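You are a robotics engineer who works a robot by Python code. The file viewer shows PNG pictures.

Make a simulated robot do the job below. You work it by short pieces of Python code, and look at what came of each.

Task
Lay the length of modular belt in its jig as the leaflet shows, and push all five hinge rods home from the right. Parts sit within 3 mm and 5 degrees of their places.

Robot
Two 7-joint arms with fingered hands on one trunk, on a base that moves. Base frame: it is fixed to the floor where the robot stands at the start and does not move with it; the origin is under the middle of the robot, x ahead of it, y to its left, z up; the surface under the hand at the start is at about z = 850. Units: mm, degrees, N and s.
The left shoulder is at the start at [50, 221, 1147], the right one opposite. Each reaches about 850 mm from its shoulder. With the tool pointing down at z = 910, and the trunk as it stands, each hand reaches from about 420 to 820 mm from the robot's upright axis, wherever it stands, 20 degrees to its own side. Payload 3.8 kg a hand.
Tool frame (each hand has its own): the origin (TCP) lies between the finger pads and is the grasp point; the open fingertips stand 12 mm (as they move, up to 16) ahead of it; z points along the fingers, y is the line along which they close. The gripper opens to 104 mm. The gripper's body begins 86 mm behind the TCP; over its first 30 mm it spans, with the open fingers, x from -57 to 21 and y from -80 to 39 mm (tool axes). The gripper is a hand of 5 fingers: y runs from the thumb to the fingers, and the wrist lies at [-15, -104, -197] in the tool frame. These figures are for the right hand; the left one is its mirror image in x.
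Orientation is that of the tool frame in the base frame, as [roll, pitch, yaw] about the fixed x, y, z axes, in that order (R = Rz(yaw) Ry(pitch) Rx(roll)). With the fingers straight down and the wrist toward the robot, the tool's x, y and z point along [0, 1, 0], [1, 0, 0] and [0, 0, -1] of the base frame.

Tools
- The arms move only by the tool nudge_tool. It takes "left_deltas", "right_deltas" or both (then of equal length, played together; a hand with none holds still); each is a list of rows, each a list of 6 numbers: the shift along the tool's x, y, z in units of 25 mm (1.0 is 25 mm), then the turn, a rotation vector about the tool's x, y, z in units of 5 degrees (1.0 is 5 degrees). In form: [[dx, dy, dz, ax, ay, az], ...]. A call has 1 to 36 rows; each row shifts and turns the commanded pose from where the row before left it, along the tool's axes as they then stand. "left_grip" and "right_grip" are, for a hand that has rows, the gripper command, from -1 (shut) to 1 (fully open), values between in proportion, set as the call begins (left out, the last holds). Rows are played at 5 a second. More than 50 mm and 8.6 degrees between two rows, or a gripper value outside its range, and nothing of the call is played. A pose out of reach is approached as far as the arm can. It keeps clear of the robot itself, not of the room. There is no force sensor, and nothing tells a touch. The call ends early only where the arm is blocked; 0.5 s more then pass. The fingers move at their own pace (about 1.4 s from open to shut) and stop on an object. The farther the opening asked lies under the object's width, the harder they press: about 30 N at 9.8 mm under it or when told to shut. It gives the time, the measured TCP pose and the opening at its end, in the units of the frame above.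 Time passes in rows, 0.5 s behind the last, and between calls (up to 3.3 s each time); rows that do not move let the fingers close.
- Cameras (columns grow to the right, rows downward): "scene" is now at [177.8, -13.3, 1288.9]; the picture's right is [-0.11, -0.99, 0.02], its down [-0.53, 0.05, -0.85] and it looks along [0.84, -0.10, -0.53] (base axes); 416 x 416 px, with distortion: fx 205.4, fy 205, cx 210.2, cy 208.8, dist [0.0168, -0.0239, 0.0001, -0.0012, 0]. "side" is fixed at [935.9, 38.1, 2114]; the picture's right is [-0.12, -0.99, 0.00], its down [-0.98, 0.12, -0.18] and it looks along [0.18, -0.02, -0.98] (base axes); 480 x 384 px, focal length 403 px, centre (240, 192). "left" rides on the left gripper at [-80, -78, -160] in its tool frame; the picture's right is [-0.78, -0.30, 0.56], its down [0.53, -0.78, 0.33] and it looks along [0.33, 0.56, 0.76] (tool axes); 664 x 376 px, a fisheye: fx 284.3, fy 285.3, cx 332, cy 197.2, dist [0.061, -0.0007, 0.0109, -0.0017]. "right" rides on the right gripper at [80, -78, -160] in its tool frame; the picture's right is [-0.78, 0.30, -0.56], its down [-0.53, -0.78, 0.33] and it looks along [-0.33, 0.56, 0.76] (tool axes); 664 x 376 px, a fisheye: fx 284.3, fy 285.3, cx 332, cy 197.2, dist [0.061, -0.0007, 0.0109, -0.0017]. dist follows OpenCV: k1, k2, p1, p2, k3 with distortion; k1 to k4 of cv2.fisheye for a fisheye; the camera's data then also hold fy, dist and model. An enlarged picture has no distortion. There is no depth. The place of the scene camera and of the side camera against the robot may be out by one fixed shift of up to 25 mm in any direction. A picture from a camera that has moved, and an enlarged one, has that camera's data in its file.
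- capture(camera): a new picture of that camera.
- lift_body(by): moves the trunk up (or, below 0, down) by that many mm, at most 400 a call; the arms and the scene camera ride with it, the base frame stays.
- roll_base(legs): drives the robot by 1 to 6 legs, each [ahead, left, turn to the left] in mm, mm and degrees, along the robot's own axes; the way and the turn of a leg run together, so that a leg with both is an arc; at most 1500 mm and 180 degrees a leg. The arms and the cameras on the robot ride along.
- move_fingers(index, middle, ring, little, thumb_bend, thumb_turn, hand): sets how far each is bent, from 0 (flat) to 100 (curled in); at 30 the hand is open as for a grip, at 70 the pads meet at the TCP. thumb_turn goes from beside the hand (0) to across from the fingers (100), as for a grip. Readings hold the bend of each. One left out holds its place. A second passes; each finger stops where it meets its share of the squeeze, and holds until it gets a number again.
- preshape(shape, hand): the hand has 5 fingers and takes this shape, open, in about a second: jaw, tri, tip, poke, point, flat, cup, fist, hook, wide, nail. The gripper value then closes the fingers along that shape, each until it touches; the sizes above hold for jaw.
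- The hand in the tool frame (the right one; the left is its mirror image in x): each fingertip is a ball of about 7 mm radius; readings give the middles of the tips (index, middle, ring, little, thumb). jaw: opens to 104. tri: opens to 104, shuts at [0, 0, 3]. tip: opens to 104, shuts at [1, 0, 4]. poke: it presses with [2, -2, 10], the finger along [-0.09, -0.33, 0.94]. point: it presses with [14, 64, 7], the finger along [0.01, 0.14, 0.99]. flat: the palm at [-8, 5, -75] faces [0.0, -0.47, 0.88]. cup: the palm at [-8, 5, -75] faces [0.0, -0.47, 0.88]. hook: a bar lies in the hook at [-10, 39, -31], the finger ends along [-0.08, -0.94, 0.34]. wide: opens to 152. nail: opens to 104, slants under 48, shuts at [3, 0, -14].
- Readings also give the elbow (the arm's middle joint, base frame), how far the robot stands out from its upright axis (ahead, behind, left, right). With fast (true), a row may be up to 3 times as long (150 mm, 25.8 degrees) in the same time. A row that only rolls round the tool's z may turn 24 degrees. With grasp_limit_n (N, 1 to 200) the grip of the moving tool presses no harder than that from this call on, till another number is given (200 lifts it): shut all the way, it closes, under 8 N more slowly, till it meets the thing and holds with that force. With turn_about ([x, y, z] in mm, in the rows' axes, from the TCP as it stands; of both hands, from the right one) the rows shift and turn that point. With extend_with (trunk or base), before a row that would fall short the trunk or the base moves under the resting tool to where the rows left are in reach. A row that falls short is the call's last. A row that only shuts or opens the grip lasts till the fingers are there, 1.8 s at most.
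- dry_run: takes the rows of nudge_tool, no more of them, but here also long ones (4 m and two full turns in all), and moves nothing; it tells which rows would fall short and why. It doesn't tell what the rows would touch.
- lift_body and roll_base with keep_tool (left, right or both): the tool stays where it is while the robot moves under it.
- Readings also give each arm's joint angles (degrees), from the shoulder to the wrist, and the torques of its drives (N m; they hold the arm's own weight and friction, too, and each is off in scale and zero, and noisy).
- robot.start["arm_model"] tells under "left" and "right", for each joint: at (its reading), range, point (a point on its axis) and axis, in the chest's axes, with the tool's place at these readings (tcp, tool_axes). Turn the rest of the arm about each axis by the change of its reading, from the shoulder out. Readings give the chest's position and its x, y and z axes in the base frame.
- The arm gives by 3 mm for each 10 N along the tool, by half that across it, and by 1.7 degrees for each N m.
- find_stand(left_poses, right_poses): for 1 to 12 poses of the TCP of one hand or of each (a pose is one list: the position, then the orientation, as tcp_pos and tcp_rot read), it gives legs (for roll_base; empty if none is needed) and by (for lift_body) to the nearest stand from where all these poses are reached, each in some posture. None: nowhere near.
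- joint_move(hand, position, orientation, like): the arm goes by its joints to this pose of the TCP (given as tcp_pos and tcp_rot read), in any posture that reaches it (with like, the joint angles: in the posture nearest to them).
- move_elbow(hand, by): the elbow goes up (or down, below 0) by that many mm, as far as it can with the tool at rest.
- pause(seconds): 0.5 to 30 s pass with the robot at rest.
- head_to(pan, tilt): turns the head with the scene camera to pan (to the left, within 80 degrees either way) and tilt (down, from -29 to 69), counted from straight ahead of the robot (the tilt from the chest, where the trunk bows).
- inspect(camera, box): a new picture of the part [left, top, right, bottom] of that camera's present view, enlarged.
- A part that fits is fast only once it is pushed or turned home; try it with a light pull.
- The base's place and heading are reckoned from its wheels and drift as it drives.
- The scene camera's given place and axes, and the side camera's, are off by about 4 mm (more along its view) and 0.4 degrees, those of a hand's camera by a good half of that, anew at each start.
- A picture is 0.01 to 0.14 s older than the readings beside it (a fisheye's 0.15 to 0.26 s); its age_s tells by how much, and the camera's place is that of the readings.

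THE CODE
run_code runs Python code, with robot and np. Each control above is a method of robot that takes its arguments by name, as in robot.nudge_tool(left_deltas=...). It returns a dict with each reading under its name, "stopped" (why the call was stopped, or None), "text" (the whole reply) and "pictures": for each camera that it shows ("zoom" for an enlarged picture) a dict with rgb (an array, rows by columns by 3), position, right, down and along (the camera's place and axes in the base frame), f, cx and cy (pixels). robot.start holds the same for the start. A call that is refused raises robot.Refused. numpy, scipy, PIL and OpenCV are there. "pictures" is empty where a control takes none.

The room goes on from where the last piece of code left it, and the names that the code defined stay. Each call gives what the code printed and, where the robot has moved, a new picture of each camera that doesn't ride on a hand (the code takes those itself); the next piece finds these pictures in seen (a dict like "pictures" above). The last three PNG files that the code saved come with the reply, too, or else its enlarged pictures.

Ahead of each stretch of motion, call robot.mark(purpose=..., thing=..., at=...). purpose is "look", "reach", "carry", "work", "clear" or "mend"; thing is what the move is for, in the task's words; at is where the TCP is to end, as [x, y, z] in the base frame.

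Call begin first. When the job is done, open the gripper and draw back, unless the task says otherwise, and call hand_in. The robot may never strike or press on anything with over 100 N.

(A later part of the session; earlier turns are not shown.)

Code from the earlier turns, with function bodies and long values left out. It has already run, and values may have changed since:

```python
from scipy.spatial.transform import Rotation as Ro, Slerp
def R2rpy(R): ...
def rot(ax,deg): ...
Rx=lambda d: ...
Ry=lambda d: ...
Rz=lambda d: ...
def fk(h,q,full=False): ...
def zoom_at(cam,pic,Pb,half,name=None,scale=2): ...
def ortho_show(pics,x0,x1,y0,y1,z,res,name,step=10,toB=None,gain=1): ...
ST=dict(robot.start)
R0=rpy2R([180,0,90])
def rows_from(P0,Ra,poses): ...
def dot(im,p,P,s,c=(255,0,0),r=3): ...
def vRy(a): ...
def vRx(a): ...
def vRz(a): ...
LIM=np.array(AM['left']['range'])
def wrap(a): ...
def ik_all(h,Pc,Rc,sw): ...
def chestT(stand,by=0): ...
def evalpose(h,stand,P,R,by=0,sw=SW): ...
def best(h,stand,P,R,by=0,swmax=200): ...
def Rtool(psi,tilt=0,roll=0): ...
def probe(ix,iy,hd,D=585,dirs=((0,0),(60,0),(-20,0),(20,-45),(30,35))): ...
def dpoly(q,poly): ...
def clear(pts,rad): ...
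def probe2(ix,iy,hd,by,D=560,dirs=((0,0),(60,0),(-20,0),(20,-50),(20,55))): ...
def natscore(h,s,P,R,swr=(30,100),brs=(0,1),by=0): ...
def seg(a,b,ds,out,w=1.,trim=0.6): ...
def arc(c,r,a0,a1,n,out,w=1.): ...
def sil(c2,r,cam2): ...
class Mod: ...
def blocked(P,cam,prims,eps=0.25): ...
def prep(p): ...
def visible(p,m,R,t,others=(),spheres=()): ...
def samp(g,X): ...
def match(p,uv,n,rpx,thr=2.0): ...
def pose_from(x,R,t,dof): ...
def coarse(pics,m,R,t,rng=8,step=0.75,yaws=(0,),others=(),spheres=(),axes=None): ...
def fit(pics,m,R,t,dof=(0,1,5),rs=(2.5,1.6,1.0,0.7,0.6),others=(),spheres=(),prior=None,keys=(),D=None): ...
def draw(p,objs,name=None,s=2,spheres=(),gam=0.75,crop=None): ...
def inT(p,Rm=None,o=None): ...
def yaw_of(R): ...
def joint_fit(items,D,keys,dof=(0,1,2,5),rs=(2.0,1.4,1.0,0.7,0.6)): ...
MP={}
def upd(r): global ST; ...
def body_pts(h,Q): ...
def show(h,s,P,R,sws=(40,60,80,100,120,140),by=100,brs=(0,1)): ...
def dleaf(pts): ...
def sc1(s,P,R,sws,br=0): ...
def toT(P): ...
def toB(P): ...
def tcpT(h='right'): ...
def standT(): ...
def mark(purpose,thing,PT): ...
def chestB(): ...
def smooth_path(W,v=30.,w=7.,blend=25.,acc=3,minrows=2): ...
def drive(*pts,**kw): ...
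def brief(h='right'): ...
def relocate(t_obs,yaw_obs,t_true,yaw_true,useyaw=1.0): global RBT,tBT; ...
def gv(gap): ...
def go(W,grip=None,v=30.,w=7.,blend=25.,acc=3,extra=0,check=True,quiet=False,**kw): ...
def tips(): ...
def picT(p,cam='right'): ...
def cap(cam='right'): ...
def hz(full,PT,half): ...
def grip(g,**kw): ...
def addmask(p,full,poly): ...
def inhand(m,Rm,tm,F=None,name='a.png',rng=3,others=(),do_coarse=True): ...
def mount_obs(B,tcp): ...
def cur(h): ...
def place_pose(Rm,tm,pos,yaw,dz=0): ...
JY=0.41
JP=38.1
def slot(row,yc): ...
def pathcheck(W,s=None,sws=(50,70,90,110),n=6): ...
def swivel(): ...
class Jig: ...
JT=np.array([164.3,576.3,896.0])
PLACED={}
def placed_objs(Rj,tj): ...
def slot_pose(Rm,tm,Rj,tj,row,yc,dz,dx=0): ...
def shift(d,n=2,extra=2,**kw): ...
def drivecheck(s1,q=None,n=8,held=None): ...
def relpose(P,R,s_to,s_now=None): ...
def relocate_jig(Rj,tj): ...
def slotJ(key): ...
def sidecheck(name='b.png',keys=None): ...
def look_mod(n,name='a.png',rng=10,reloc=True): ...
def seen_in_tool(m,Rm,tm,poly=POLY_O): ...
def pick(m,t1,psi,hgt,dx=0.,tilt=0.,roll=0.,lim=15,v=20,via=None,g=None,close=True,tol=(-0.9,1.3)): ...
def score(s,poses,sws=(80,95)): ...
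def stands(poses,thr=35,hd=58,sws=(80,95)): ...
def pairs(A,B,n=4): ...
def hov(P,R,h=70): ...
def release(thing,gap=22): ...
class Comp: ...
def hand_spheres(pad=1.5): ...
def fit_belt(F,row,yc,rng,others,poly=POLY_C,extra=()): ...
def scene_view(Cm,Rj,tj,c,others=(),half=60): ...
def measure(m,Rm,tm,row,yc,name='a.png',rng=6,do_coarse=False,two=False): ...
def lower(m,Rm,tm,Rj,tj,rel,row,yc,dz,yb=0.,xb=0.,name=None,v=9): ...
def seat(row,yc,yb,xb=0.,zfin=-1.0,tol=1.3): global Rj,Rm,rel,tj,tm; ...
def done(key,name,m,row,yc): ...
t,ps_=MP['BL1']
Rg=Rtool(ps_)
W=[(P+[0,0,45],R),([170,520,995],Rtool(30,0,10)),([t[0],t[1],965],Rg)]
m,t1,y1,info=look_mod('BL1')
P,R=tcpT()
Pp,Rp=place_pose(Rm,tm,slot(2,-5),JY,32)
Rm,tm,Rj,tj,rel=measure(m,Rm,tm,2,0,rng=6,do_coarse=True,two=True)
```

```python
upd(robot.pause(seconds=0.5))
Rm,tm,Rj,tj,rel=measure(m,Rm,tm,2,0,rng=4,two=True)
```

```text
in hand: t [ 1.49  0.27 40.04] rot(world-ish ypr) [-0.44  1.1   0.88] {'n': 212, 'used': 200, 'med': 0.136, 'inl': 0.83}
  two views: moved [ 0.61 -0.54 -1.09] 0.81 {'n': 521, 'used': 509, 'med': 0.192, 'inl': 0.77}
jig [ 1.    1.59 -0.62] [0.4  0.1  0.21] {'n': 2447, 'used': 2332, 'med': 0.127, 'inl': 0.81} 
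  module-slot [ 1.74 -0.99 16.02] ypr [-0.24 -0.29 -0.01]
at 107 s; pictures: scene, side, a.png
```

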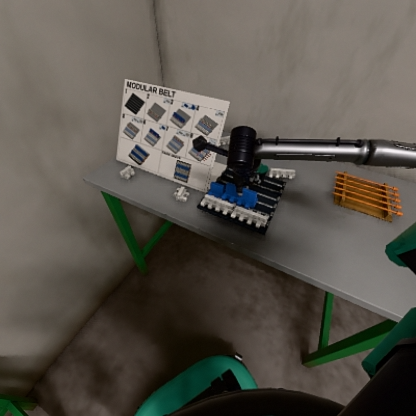

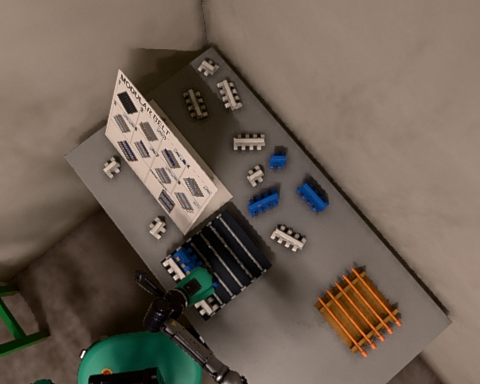

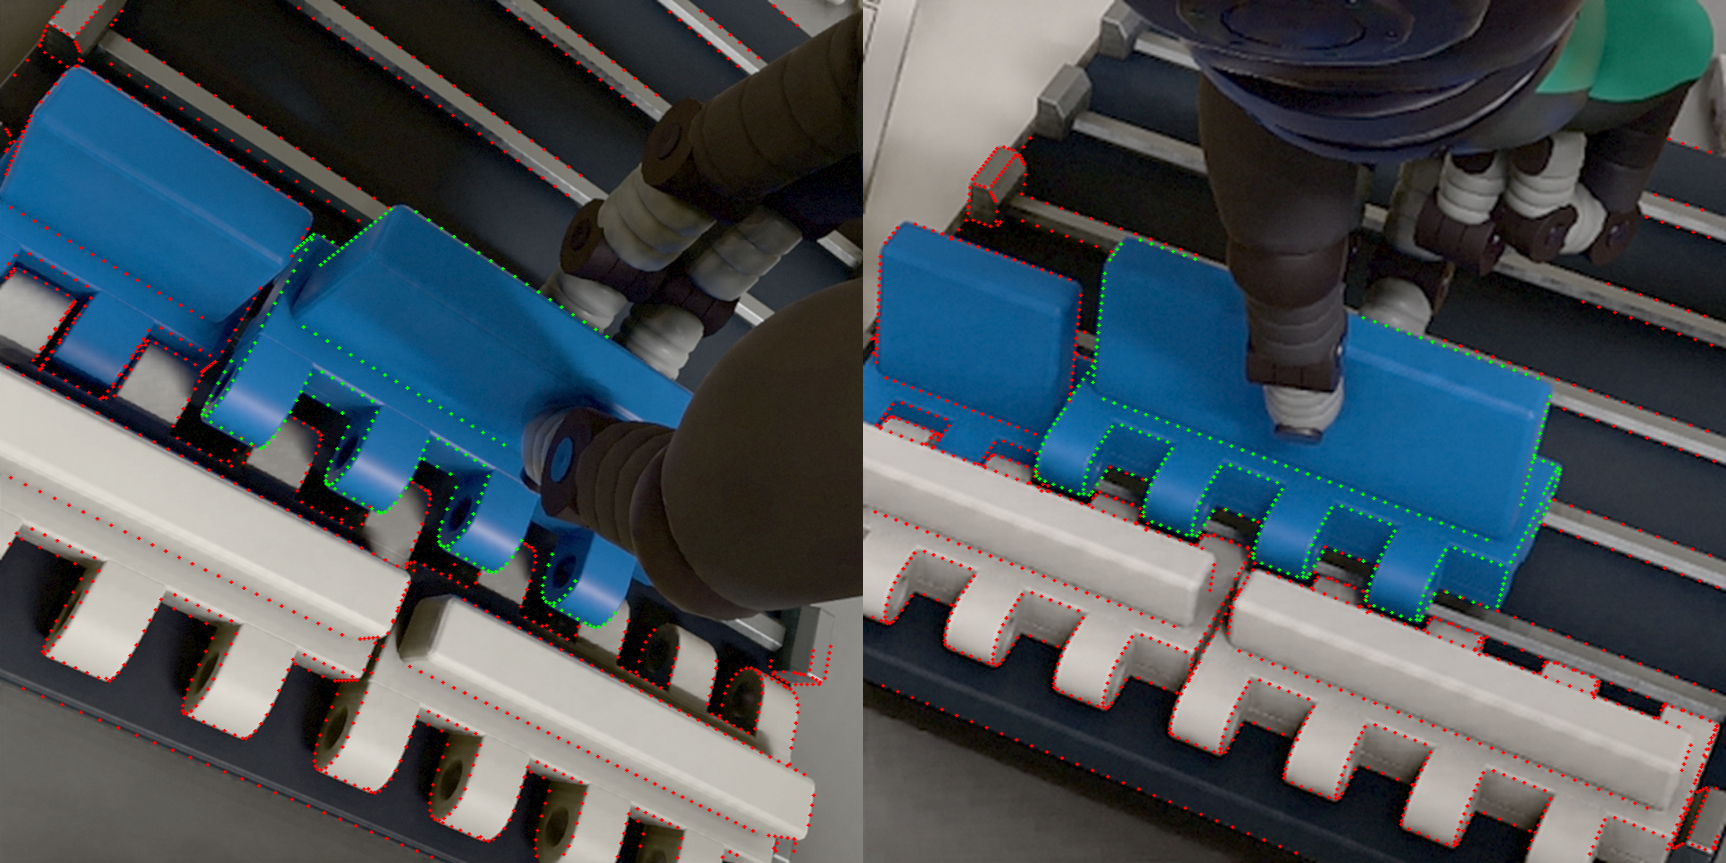

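```python
def lower(m,Rm,tm,Rj,tj,rel,row,yc,dz,yb=0.,xb=0.,name=None,v=9):
    relocate_jig(Rj,tj); dR=Rz(0.5*(JY-yaw_of(Rj))); Rj2=dR@Rj; tj2=np.array([JT[0],JT[1],tj[2]])
    W=[slot_pose(Rm,tm,Rj2,tj2,row,yc+yb,dz,xb)]; lat=np.hypot(rel[0]-xb,rel[1]-yb)
    if lat>2 and rel[2]>dz+6 and dz>10: W=[slot_pose(Rm,tm,Rj2,tj2,row,yc+yb,max(dz+3,rel[2]-5),xb)]+W
    elif dz<10 and rel[2]>12: W=[slot_pose(Rm,tm,Rj2,tj2,row,yc+yb,rel[2]-1.2,xb)]+W
    go(W,v=v,blend=4 if dz>10 else 0.5,acc=1.6 if dz>10 else 2.5,extra=3)
    return measure(m,Rm,tm,row,yc,name=name,rng=4,two=True)
def seat(row,yc,yb,xb=0.,zfin=-1.0,tol=1.5):
    global Rm,tm,Rj,tj,rel
    Rm,tm,Rj,tj,rel=lower(m,Rm,tm,Rj,tj,rel,row,yc,16,yb=yb,xb=xb,name='b.png')
    if abs(rel[1]-yb)<tol and abs(rel[0]-xb)<2.2:
        Rm,tm,Rj,tj,rel=lower(m,Rm,tm,Rj,tj,rel,row,yc,zfin,yb=yb,xb=xb,name='a.png',v=5); return True
    print('not lined up'); return False
Rm,tm,Rj,tj,rel=lower(m,Rm,tm,Rj,tj,rel,2,0,-1.0,yb=-0.5,xb=0.2,name='a.png',v=5)
```

```text
t 108.6 tcpT [104.  572.9 937.3] ypr [ 0.9 -1.1 -0.5] gap 5.3 q [65.3, 71.7, -79.8, 116.1, 38.3, -89.5, 105.7] elbT [  42.  239. 1201.]
in hand: t [ 0.81 -0.23 39.22] rot(world-ish ypr) [-0.88  0.1   0.23] {'n': 212, 'used': 172, 'med': 0.104, 'inl': 0.63}
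  two views: moved [ 1.2  -0.27 -1.02] 0.8 {'n': 329, 'used': 308, 'med': 0.127, 'inl': 0.79}
jig [-1.5  -1.45 -0.37] [0.4  0.15 0.21] {'n': 2504, 'used': 2332, 'med': 0.2, 'inl': 0.7} 
  module-slot [ 0.09 -1.37  1.25] ypr [-0.1  -1.62 -0.45]
at 109 s; pictures: scene, side, a.png
```

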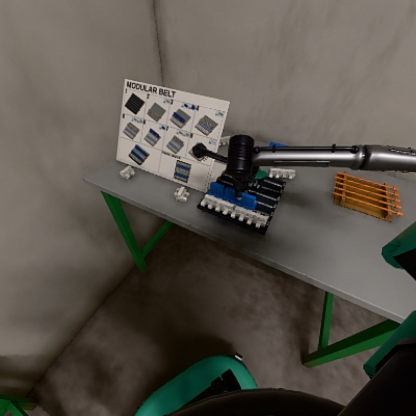

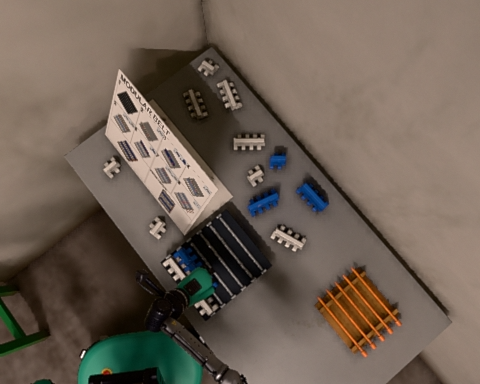

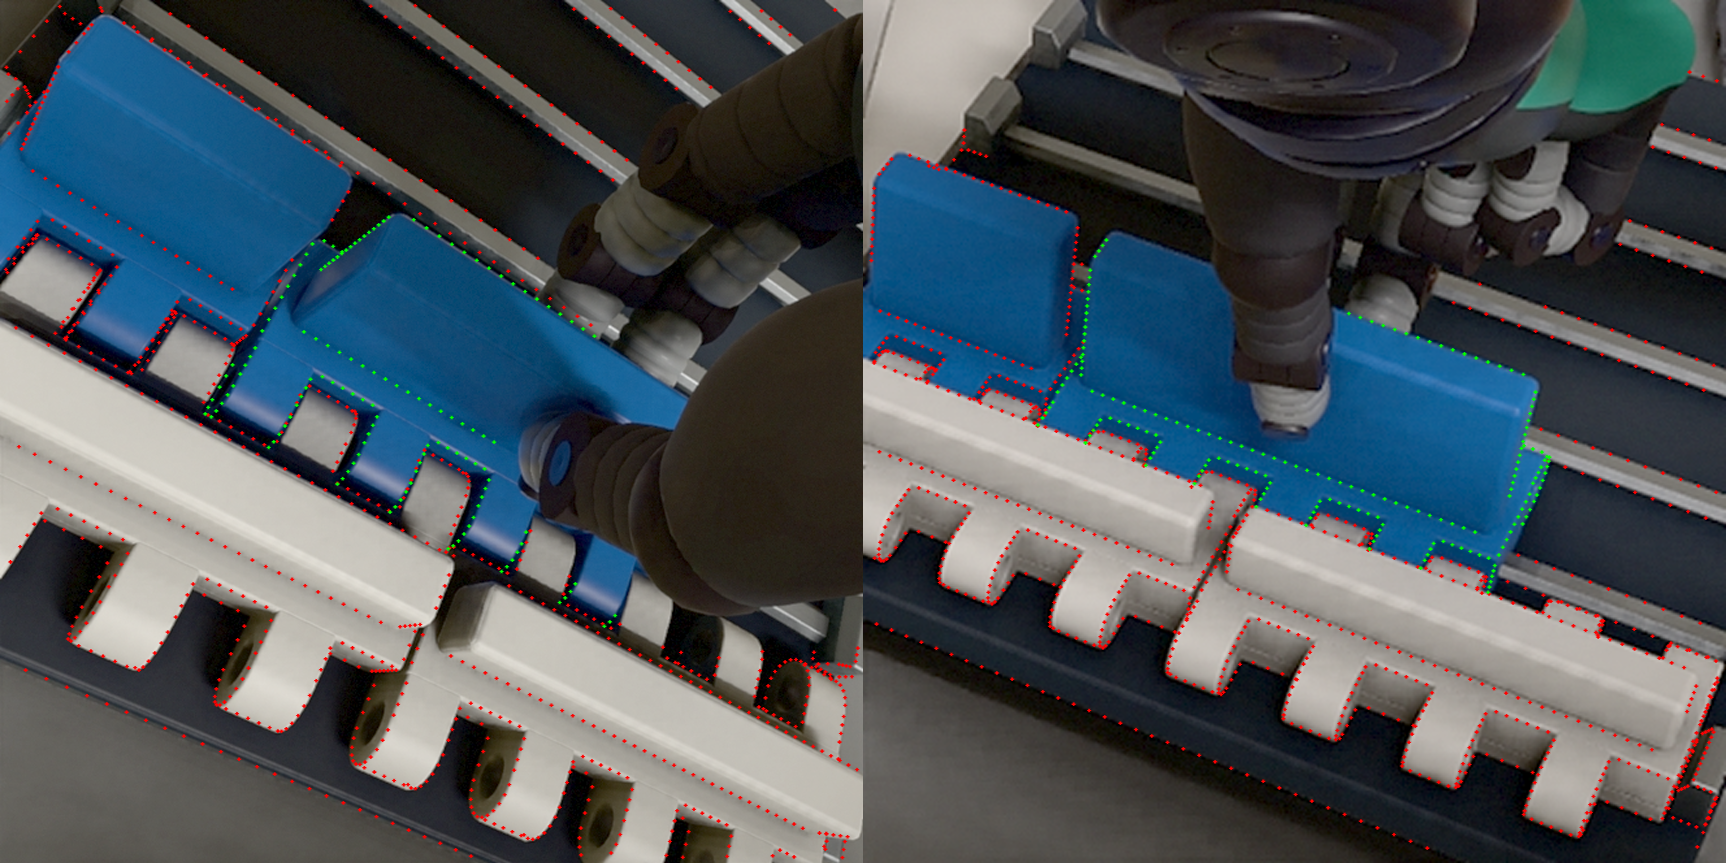

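```python
shift([0.2,1.7,-0.5],extra=2)
Rm,tm,Rj,tj,rel=measure(m,Rm,tm,2,0,rng=4,two=True)
```

```text
t 109.5 tcpT [105.7 573.9 937.9] ypr [ 0.7 -1.1 -0.6] gap 5.3 q [65.3, 71.3, -79.7, 115.7, 38.2, -89.6, 105.6] elbT [  42.  243. 1198.]
in hand: t [ 0.44 -0.87 39.69] rot(world-ish ypr) [-0.76  1.49  0.2 ] {'n': 213, 'used': 151, 'med': 0.115, 'inl': 0.59}
  two views: moved [ 1.3   0.05 -0.47] 0.79 {'n': 323, 'used': 310, 'med': 0.12, 'inl': 0.85}
jig [-0.33 -1.95  0.66] [0.38 0.11 0.32] {'n': 2472, 'used': 2313, 'med': 0.195, 'inl': 0.7} 
  module-slot [0.06 0.   0.98] ypr [-0.   -0.86 -0.3 ]
at 110 s; pictures: scene, side, a.png
```

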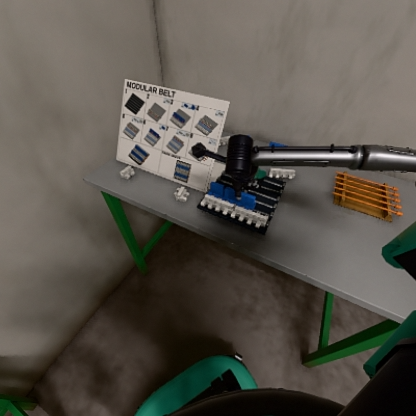

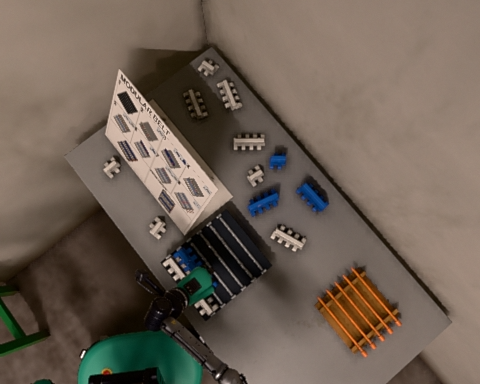

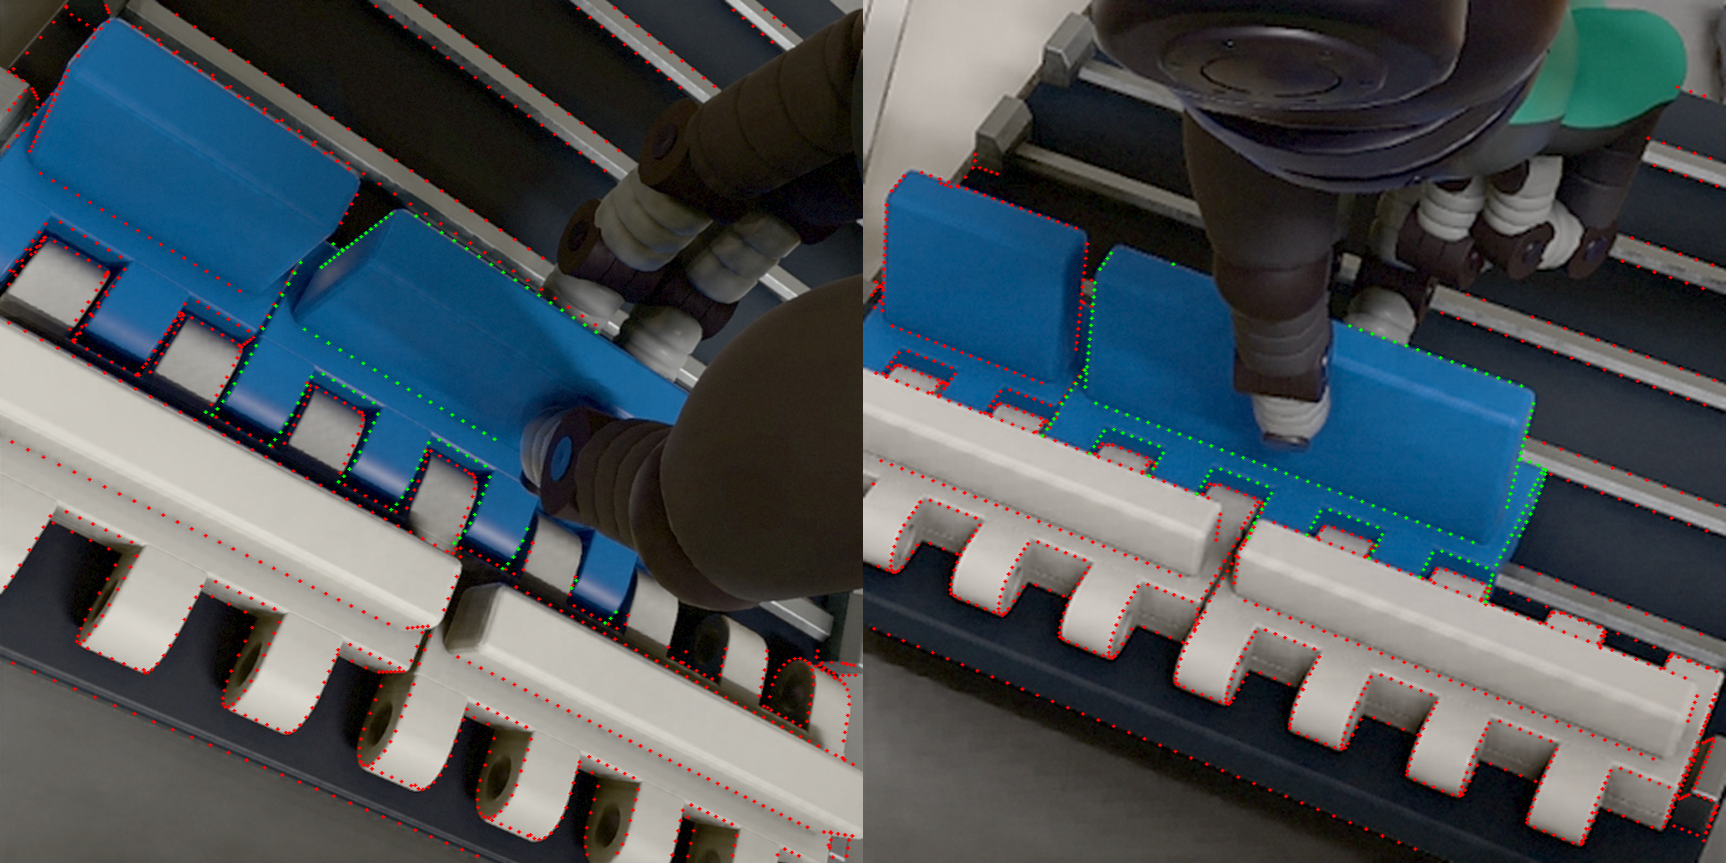

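```python
done('r2M','BL1',m,2,0)
def score(s,poses,sws=(85,100)):
    o=[]
    for P,R in poses:
        e=evalpose('right',s,P,R,100,np.array(sws,float))
        if e is None: return -99
        k=e['br']==0; Q=e['Q'][k]; jm=np.minimum(Q-LIM[:,0],LIM[:,1]-Q)[:,[1,3,4,5,6]].min()
        o.append(min(jm*2.5,e['dl'][k].min(),e['dw'][k].min()+10,(Q[:,3].min()-25)*1.5,e['ds'][k].min()))
    return min(o)
def stands(poses,thr=35,hd=58,sws=(85,100)):
    out=[]
    for x in range(-205,-530,-35):
        for y in range(180,861,35):
            if np.hypot(x+706,min(0,y-805))<400 or (y<300 and x>-330): continue
            sc=score((x,y,hd),poses,sws)
            if sc>=thr: out.append((x,y,round(sc)))
    return out
t,ps_=MP['BS2']; A=stands(hov([t[0],t[1],893],Rtool(ps_),80)); B=stands(hov(slot(2,-75)+[0,0,40],Rtool(0),45)); print(pairs(A,B,6))
for n,row,yc in (('WL1',3,-50),('WL2',3,50),('WL1',3,50),('WL2',3,-50)):
    t,ps_=MP[n]; A=stands(hov([t[0],t[1],877],Rtool(ps_,8),90)); B=stands(hov(slot(row,yc)+[0,0,25],Rtool(0,8),60)); print(n,yc,pairs(A,B,5))
```

```text
[(204, (-240, 460, 42), (-415, 355, 37)), (213, (-205, 390, 37), (-415, 355, 37)), (221, (-275, 530, 38), (-485, 460, 36)), (221, (-240, 460, 42), (-450, 390, 39)), (221, (-205, 390, 37), (-415, 320, 44)), (221, (-205, 425, 51), (-415, 355, 37))]
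WL1 -50 [(0, (-415, 390, 42), (-415, 390, 59)), (0, (-415, 425, 48), (-415, 425, 48)), (0, (-415, 460, 53), (-415, 460, 39)), (0, (-380, 285, 35), (-380, 285, 52)), (0, (-380, 320, 47), (-380, 320, 53))]
WL2 50 [(148, (-240, 565, 35), (-345, 460, 42)), (148, (-205, 530, 46), (-310, 425, 37)), (157, (-240, 565, 35), (-380, 495, 42)), (157, (-240, 565, 35), (-310, 425, 37)), (157, (-205, 530, 46), (-345, 460, 42))]
WL1 50 [(0, (-415, 390, 42), (-415, 390, 60)), (0, (-415, 425, 48), (-415, 425, 60)), (0, (-415, 460, 53), (-415, 460, 62)), (0, (-415, 495, 56), (-415, 495, 57)), (0, (-415, 530, 57), (-415, 530, 47))]
WL2 -50 [(204, (-240, 565, 35), (-415, 460, 39)), (221, (-240, 565, 35), (-450, 495, 49)), (221, (-205, 530, 46), (-415, 460, 39)), (224, (-240, 565, 35), (-415, 425, 48)), (224, (-240, 565, 35), (-380, 390, 44))]
at 110 s; pictures: none, as the robot has not moved
```

```python
def fetch(n,thing,prev,S,psi=None,tilt=0,roll=0,zh=965,mid=None,dP=(0,0,0),gap=30,lift=45,rel_fn=None,check=True):
    t,ps_=MP[n]; psi=ps_ if psi is None else psi; P,R=tcpT(); Rg=Rtool(psi,tilt,roll); Ph=np.array([t[0],t[1],zh])+dP
    if S is not None: S=(S[0],S[1],S[2] if len(S)>2 else standT()[2]); Ph,Rg=relpose(Ph,Rg,S)
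    W=[(P+[0,0,lift],R)]+(mid or [])+[(Ph,Rg)]
    rows=rows_from(P,R,smooth_path([(P,R)]+[(np.array(a,float),b) for a,b in W],35,7.5)); tx=robot.dry_run(right_deltas=rows[:36])['text'].split('\n')[0]; assert 'every row' in tx,tx
    (rel_fn or release)(prev); mark('reach',thing,[t[0],t[1],880])
    go(W,grip=gv(gap),v=35,w=7.5,extra=0 if S is not None else 2)
    if S is not None:
        if check: sidecheck()
        assert drivecheck(S)>22
        drive(S); upd(robot.pause(seconds=0.5)); brief()
    elif check: sidecheck()
    return look_mod(n)
m,t1,y1,info=fetch('BS2','short blue module','long blue module',(-230,460),zh=975,dP=(0,-15,0),mid=[([190,590,995],Rtool(18))])
```

```text
gap 22.0 [[8.1, 18.7, 3.8], [-8.4, 18.2, 4.3]] [-0.6, -19.8, 3.2] [62.0, 61.0, 95.0, 97.0, 61.0, 100.0] t 111.2
t 113.9 tcpT [303.1 619.  974.3] ypr [49.3  0.4  0.2] gap 29.6 q [73.7, 66.2, -75.1, 66.3, 77.7, -48.3, 10.9] elbT [  51.  275. 1208.]
r1L dx -0.07 dy -0.25 yaw -0.10 0.79
r1R dx -0.15 dy -0.71 yaw 0.16 0.84
r2L dx 0.09 dy -0.08 yaw -0.15 0.63
r2M dx -0.25 dy -0.09 yaw 0.16 0.65
drive clearance (leaflet, wall): [(53, 252), (65, 226), (69, 199), (52, 172), (42, 146), (42, 119), (52, 92), (69, 66), (91, 39)]
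drive [[177.0, -140.0, 0.0]] -> [-227.2  466.2   58. ] t 115.9
t 116.5 tcpT [520.6 694.5 976.4] ypr [48.9  0.1  0. ] gap 29.6 q [73.6, 66.4, -75.2, 66.6, 77.4, -47.9, 11.3] elbT [ 265.  348. 1208.]
BS2 offset [0.79 1.35 0.63] yaw -0.19 {'n': 206, 'used': 204, 'med': 0.096, 'inl': 0.9}
at 116 s; pictures: scene, side, b.png, a.png
```

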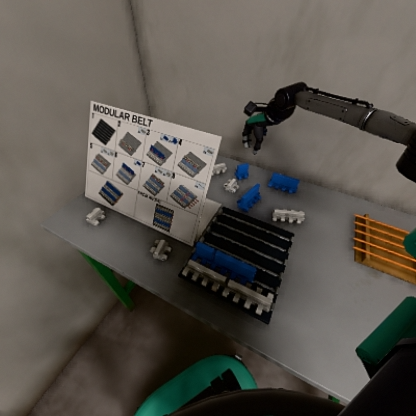

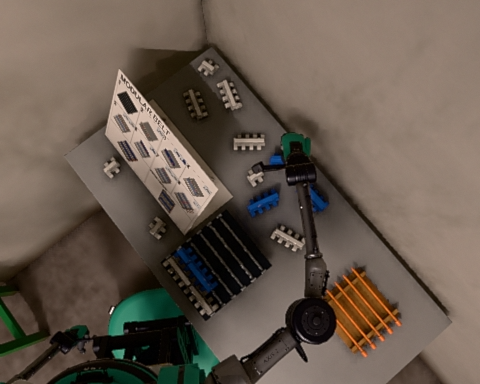

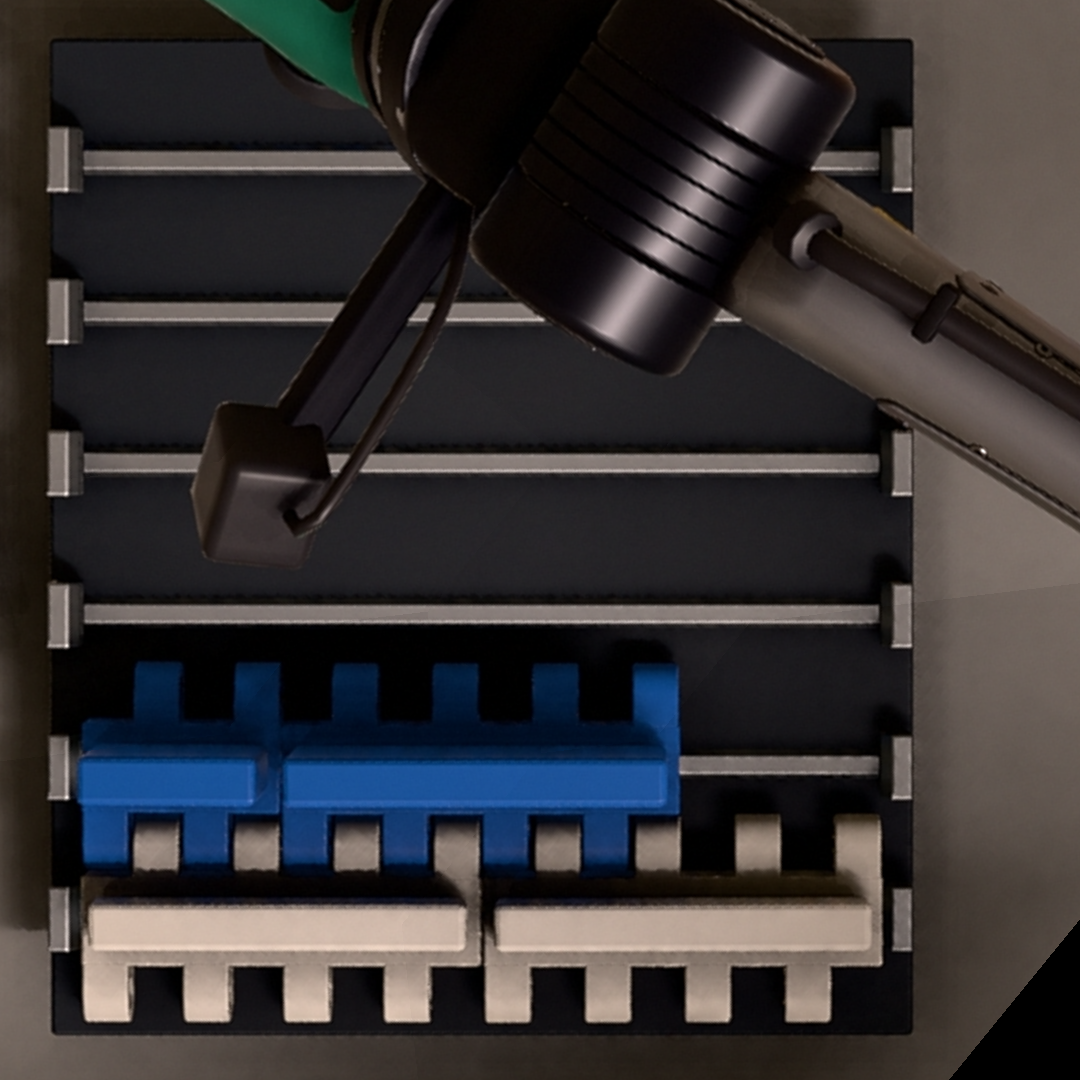

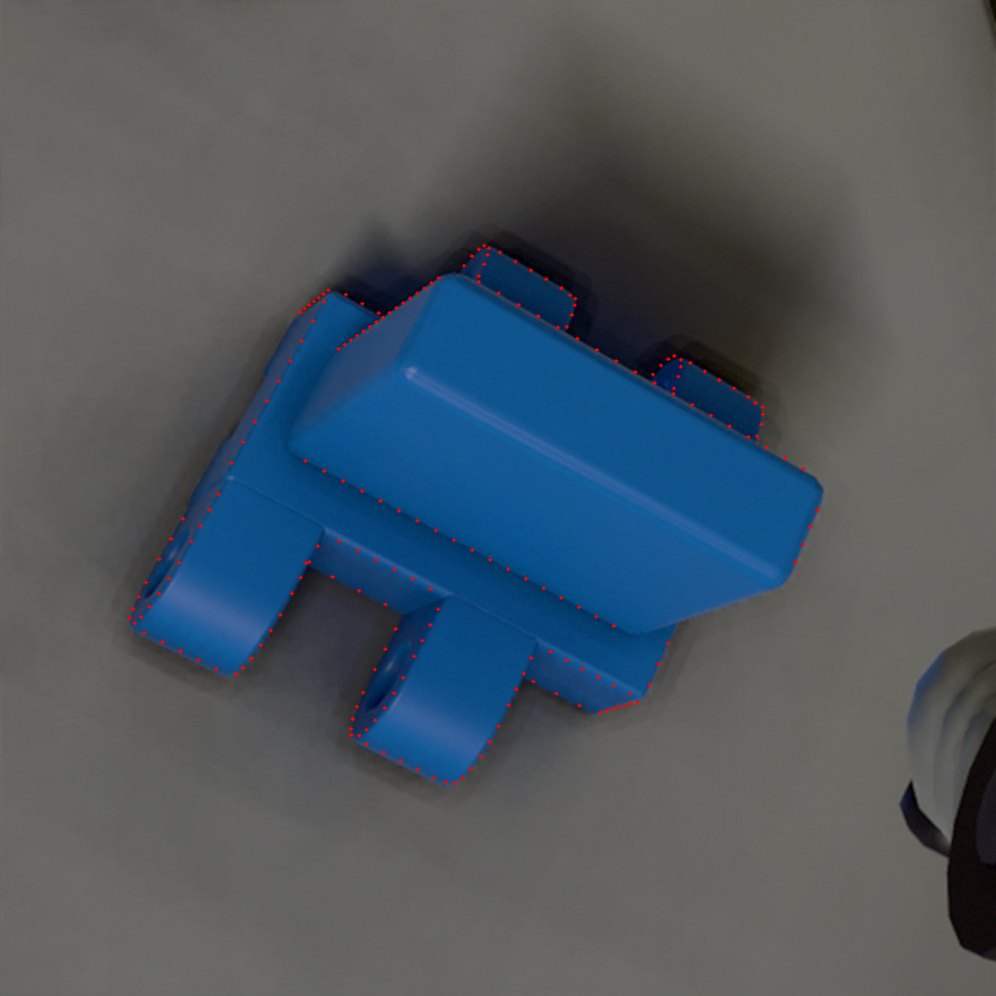

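```python
def bring(thing,row,yc,S=None,zl=1000,dl=(0,0,0),mid=None,yoff=-6,xoff=0,dz=32,Rl=None):
    global Rm,tm,Rj,tj,rel
    mark('carry',thing,place_pose(Rm,tm,slot(row,yc),JY)[0]); P,R=tcpT()
    W=[(P+[0,0,40],R),(np.array([P[0],P[1],zl])+dl,R if Rl is None else Rl)]
    if S is not None:
        go(W,v=32,w=7.5); S=(S[0],S[1],S[2] if len(S)>2 else standT()[2]); assert drivecheck(S)>22
        drive(S); W=[]
    Pp,Rp=place_pose(Rm,tm,slot(row,yc+yoff)+[xoff,0,0],JY,dz)
    go(W+(mid or [])+[(Pp+[8,-3,22],Rp),(Pp,Rp)],v=33,w=7.5,blend=20,extra=3)
    Rm,tm,Rj,tj,rel=measure(m,Rm,tm,row,yc,rng=8,do_coarse=True,two=True)
Rm,tm=pick(m,t1,y1,41,tol=(-3,3))
bring('short blue module',2,-75,(-425,335),dl=(0,-30,0),yoff=-8)
```

```text
t 118.4 tcpT [514.7 709.  894. ] ypr [48.7  0.1  0. ] gap 29.6 q [66.2, 59.3, -75.8, 58.4, 76.0, -39.1, 11.8] elbT [ 258.  371. 1175.]
grasp error (across, along, up) [-1.6  0.3  0.7] {'n': 150, 'used': 147, 'med': 0.079, 'inl': 0.94}
gap 4.4 [[9.1, 8.9, 4.7], [-9.7, 9.9, 3.6]] [0.3, -12.7, 2.8] [67.0, 68.0, 99.0, 100.0, 67.0, 100.0] t 120.1
Traceback (most recent call last):
  File "code78", line 12, in <module>
    Rm,tm=pick(m,t1,y1,41,tol=(-3,3))
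          ~~~~^^^^^^^^^^^^^^^^^^^^^^^
  File "code58", line 18, in pick
    if not 6<ST['right_finger_gap']<13: raise RuntimeError('grasp not on the rib')
                                        ^^^^^^^^^^^^^^^^^^^^^^^^^^^^^^^^^^^^^^^^^^
RuntimeError: grasp not on the rib
at 120 s; pictures: scene, side, 1066_zoom.png
```

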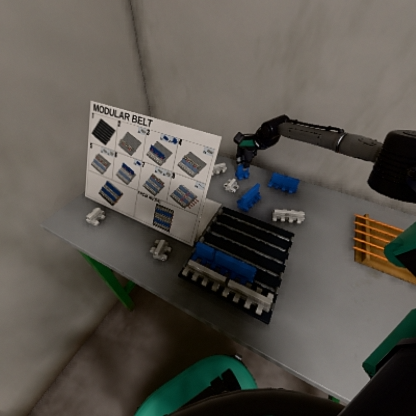

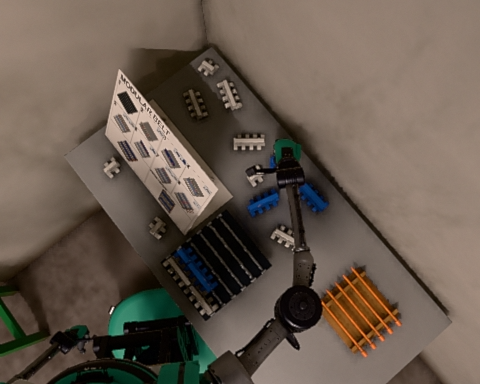

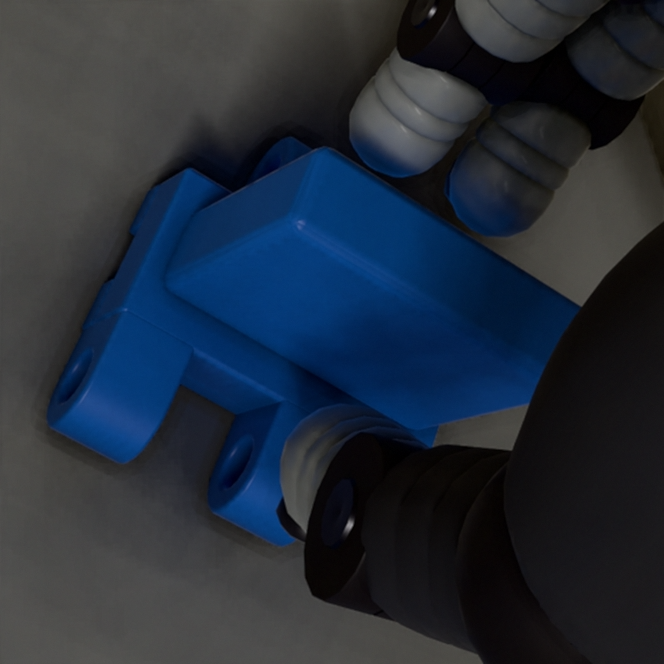

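```python
def tipgap():
    f=ST['right_fingertips']; return (f[0][1]+f[1][1])/2-f[4][1]
def pick(m,t1,psi,hgt,dx=0.,tilt=0.,roll=0.,lim=15,v=20,via=None,g=None,close=True,tol=(-0.9,1.3)):
    R=Rtool(psi,tilt,roll); off=np.array([0,0,hgt])+Rz(psi)@[0,dx,0]; P=np.array(t1,float)+off
    W=([via] if via is not None else [])+([(P+[0,0,28],R)] if tcpT()[0][2]>P[2]+40 else [])+[(P+[0,0,0.4],R)]
    go(W,v=v,blend=14,acc=2.5,extra=2,grip=g)
    P,R=tcpT(); R1,t2,info,p=seen_in_tool(m,R.T@Rz(psi),R.T@(np.array(t1)-P)); e=Rz(psi).T@(P-t2-off); print('grasp error (across, along, up)',e.round(1),info)
    if info['inl']>0.5 and (e[2]<tol[0] or e[2]>tol[1] or abs(e[0])>2.2): shift(-Rz(psi)@(e*[1,0,1]),extra=0); e=e*[0,1,0]; P,R=tcpT(); t2=P-off-Rz(psi)@e
    Rm=R.T@R1; tm=R.T@(t2-P+Rz(psi)@[e[0],0,0])
    if close:
        grip(-1,grasp_limit_n=lim)
        if not 19<tipgap()<25.5: raise RuntimeError('grasp not on the rib')
    return Rm,tm
Rm,tm,_=inhand(m,R0.T,np.array([0,-1,41.5]),name=None)
bring('short blue module',2,-75,(-425,335),dl=(0,-30,0),yoff=-8)
```

```text
in hand: t [-0.79 -1.12 41.77] rot(world-ish ypr) [ 0.    1.07 -0.78] {'n': 141, 'used': 139, 'med': 0.08, 'inl': 0.96}
t 121.9 tcpT [ 515.5  679.7 1002.7] ypr [48.6  0.1  0. ] gap 4.8 q [75.9, 70.5, -75.1, 71.8, 77.3, -50.9, 13.0] elbT [ 264.  329. 1218.]
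drive clearance (leaflet, wall): [(99, 42), (85, 67), (77, 92), (77, 116), (84, 141), (98, 166), (101, 190), (99, 215), (103, 240)]
drive [[-214.0, 99.0, 0.0]] -> [-420.2  335.3   57.6] t 124.4
t 127.1 tcpT [107.6 492.7 968.5] ypr [ 0.3 -1.1  0.8] gap 4.8 q [67.2, 79.9, -78.2, 126.6, 41.4, -91.8, 107.2] elbT [  56.  153. 1219.]
in hand: t [ 0.05 -1.78 41.42] rot(world-ish ypr) [1.87 0.9  0.33] {'n': 145, 'used': 143, 'med': 0.102, 'inl': 0.92}
  two views: moved [-0.16  0.17  0.34] 0.82 {'n': 333, 'used': 329, 'med': 0.122, 'inl': 0.86}
jig [-1.37 -1.9  -1.8 ] [ 0.41  0.22 -0.07] {'n': 2559, 'used': 2431, 'med': 0.152, 'inl': 0.79} 
  module-slot [-0.03 -5.55 32.86] ypr [ 1.8  -0.46  1.29]
at 127 s; pictures: scene, side, a.png
```

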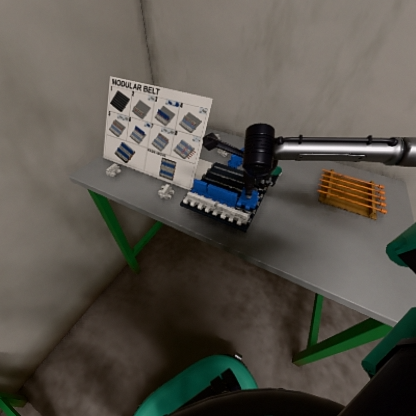

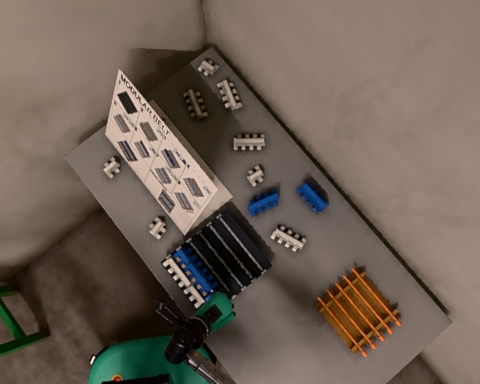

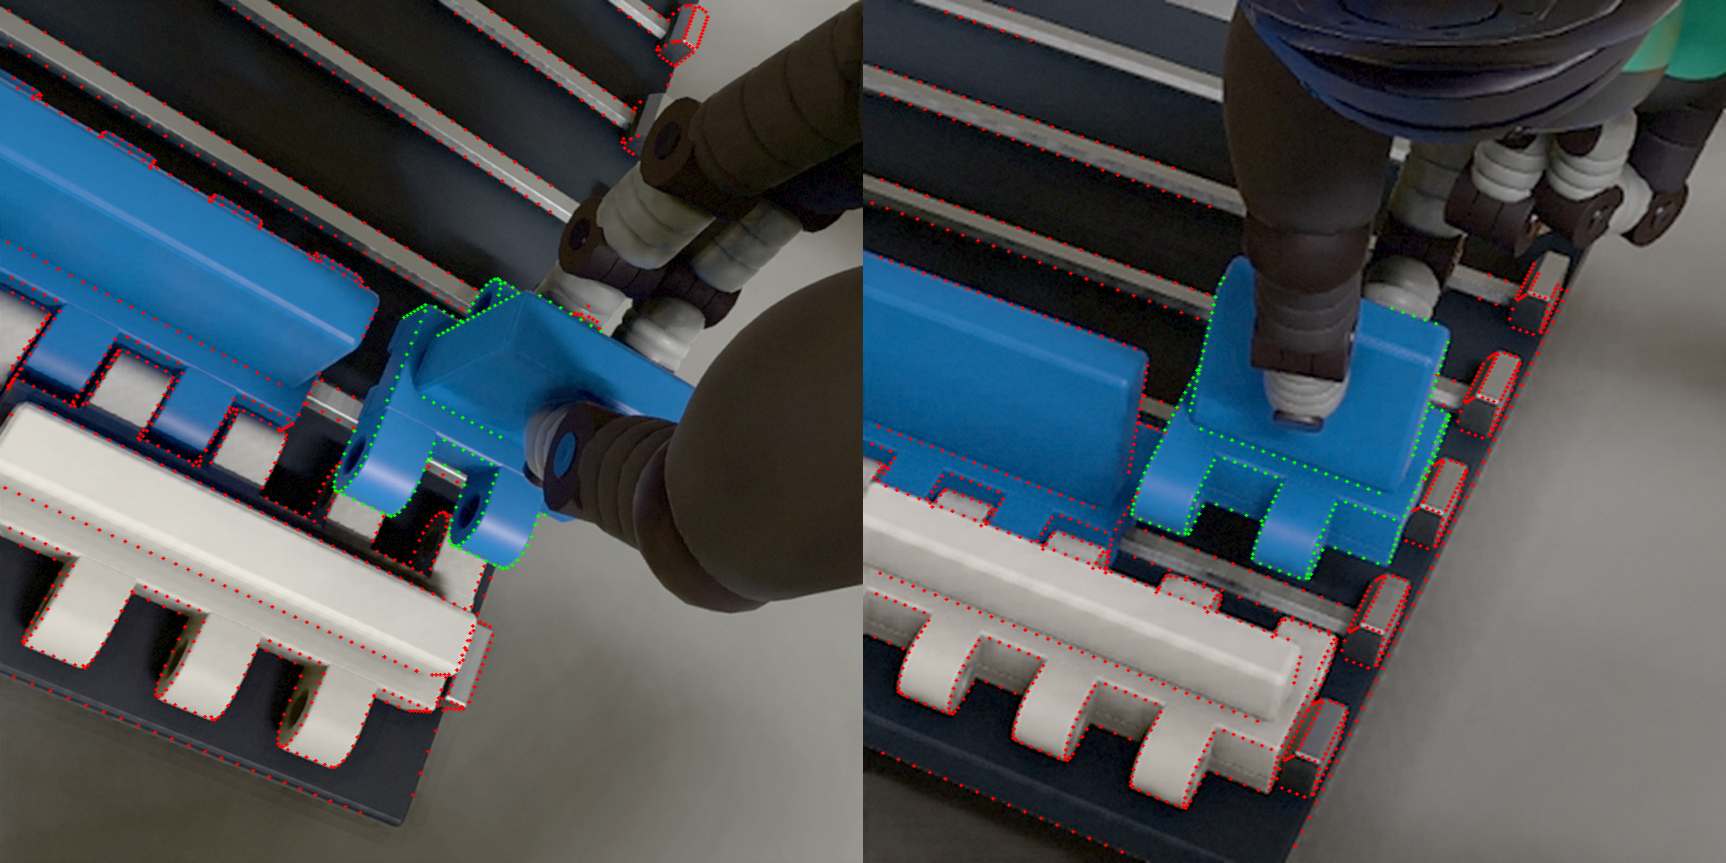

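```python
RH=[]
def slot_pose(Rm,tm,Rj,tj,row,yc,dz,dx=0):
    Ra=Ro.from_matrix([Rm]+RH[-2:]).mean().as_matrix(); c=np.array([0,0,6.])
    R=Rj@Ra.T; return tj+Rj@(np.array([(row-3.5)*JP+dx,yc,dz])+c)-R@(tm+Rm@c),R
_measure=measure
def measure(*a,**k):
    o=_measure(*a,**k); RH.append(o[0]); return o
RH=[R0.T@Ry(1.0)@Rx(-0.5),Rm]
seat(2,-75,-0.4)
```

```text
t 128.6 tcpT [109.9 500.3 954.2] ypr [-1.  -0.7 -0.2] gap 4.8 q [66.0, 76.8, -78.8, 123.5, 40.6, -92.7, 108.2] elbT [  57.  167. 1212.]
in hand: t [ 0.33 -1.98 41.16] rot(world-ish ypr) [1.77 1.47 0.99] {'n': 146, 'used': 132, 'med': 0.111, 'inl': 0.83}
  two views: moved [ 0.4  -0.37 -0.66] 0.82 {'n': 303, 'used': 301, 'med': 0.137, 'inl': 0.89}
jig [-0.06 -0.16  0.14] [0.44 0.1  0.1 ] {'n': 2505, 'used': 2374, 'med': 0.135, 'inl': 0.81} 
  module-slot [ 1.2  -0.59 16.26] ypr [0.36 0.52 0.35]
t 130.5 tcpT [108.3 502.2 938.1] ypr [-1.1 -1.1 -0.6] gap 4.8 q [68.9, 75.8, -84.1, 122.7, 39.5, -91.7, 110.1] elbT [  62.  175. 1208.]
in hand: t [ 1.74 -4.25 36.03] rot(world-ish ypr) [ 1.45  0.84 -0.18] {'n': 147, 'used': 96, 'med': 0.115, 'inl': 0.53}
  two views: moved [ 1.08 -0.59 -1.97] 0.81 {'n': 191, 'used': 133, 'med': 0.146, 'inl': 0.48}
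jig [-0.02  0.59  0.18] [ 0.4   0.02 -0.01] {'n': 2362, 'used': 2223, 'med': 0.159, 'inl': 0.78} 
  module-slot [-2.86  2.12  5.77] ypr [-0.01 -0.29 -0.79]
at 131 s; pictures: scene, side, b.png, a.png
```

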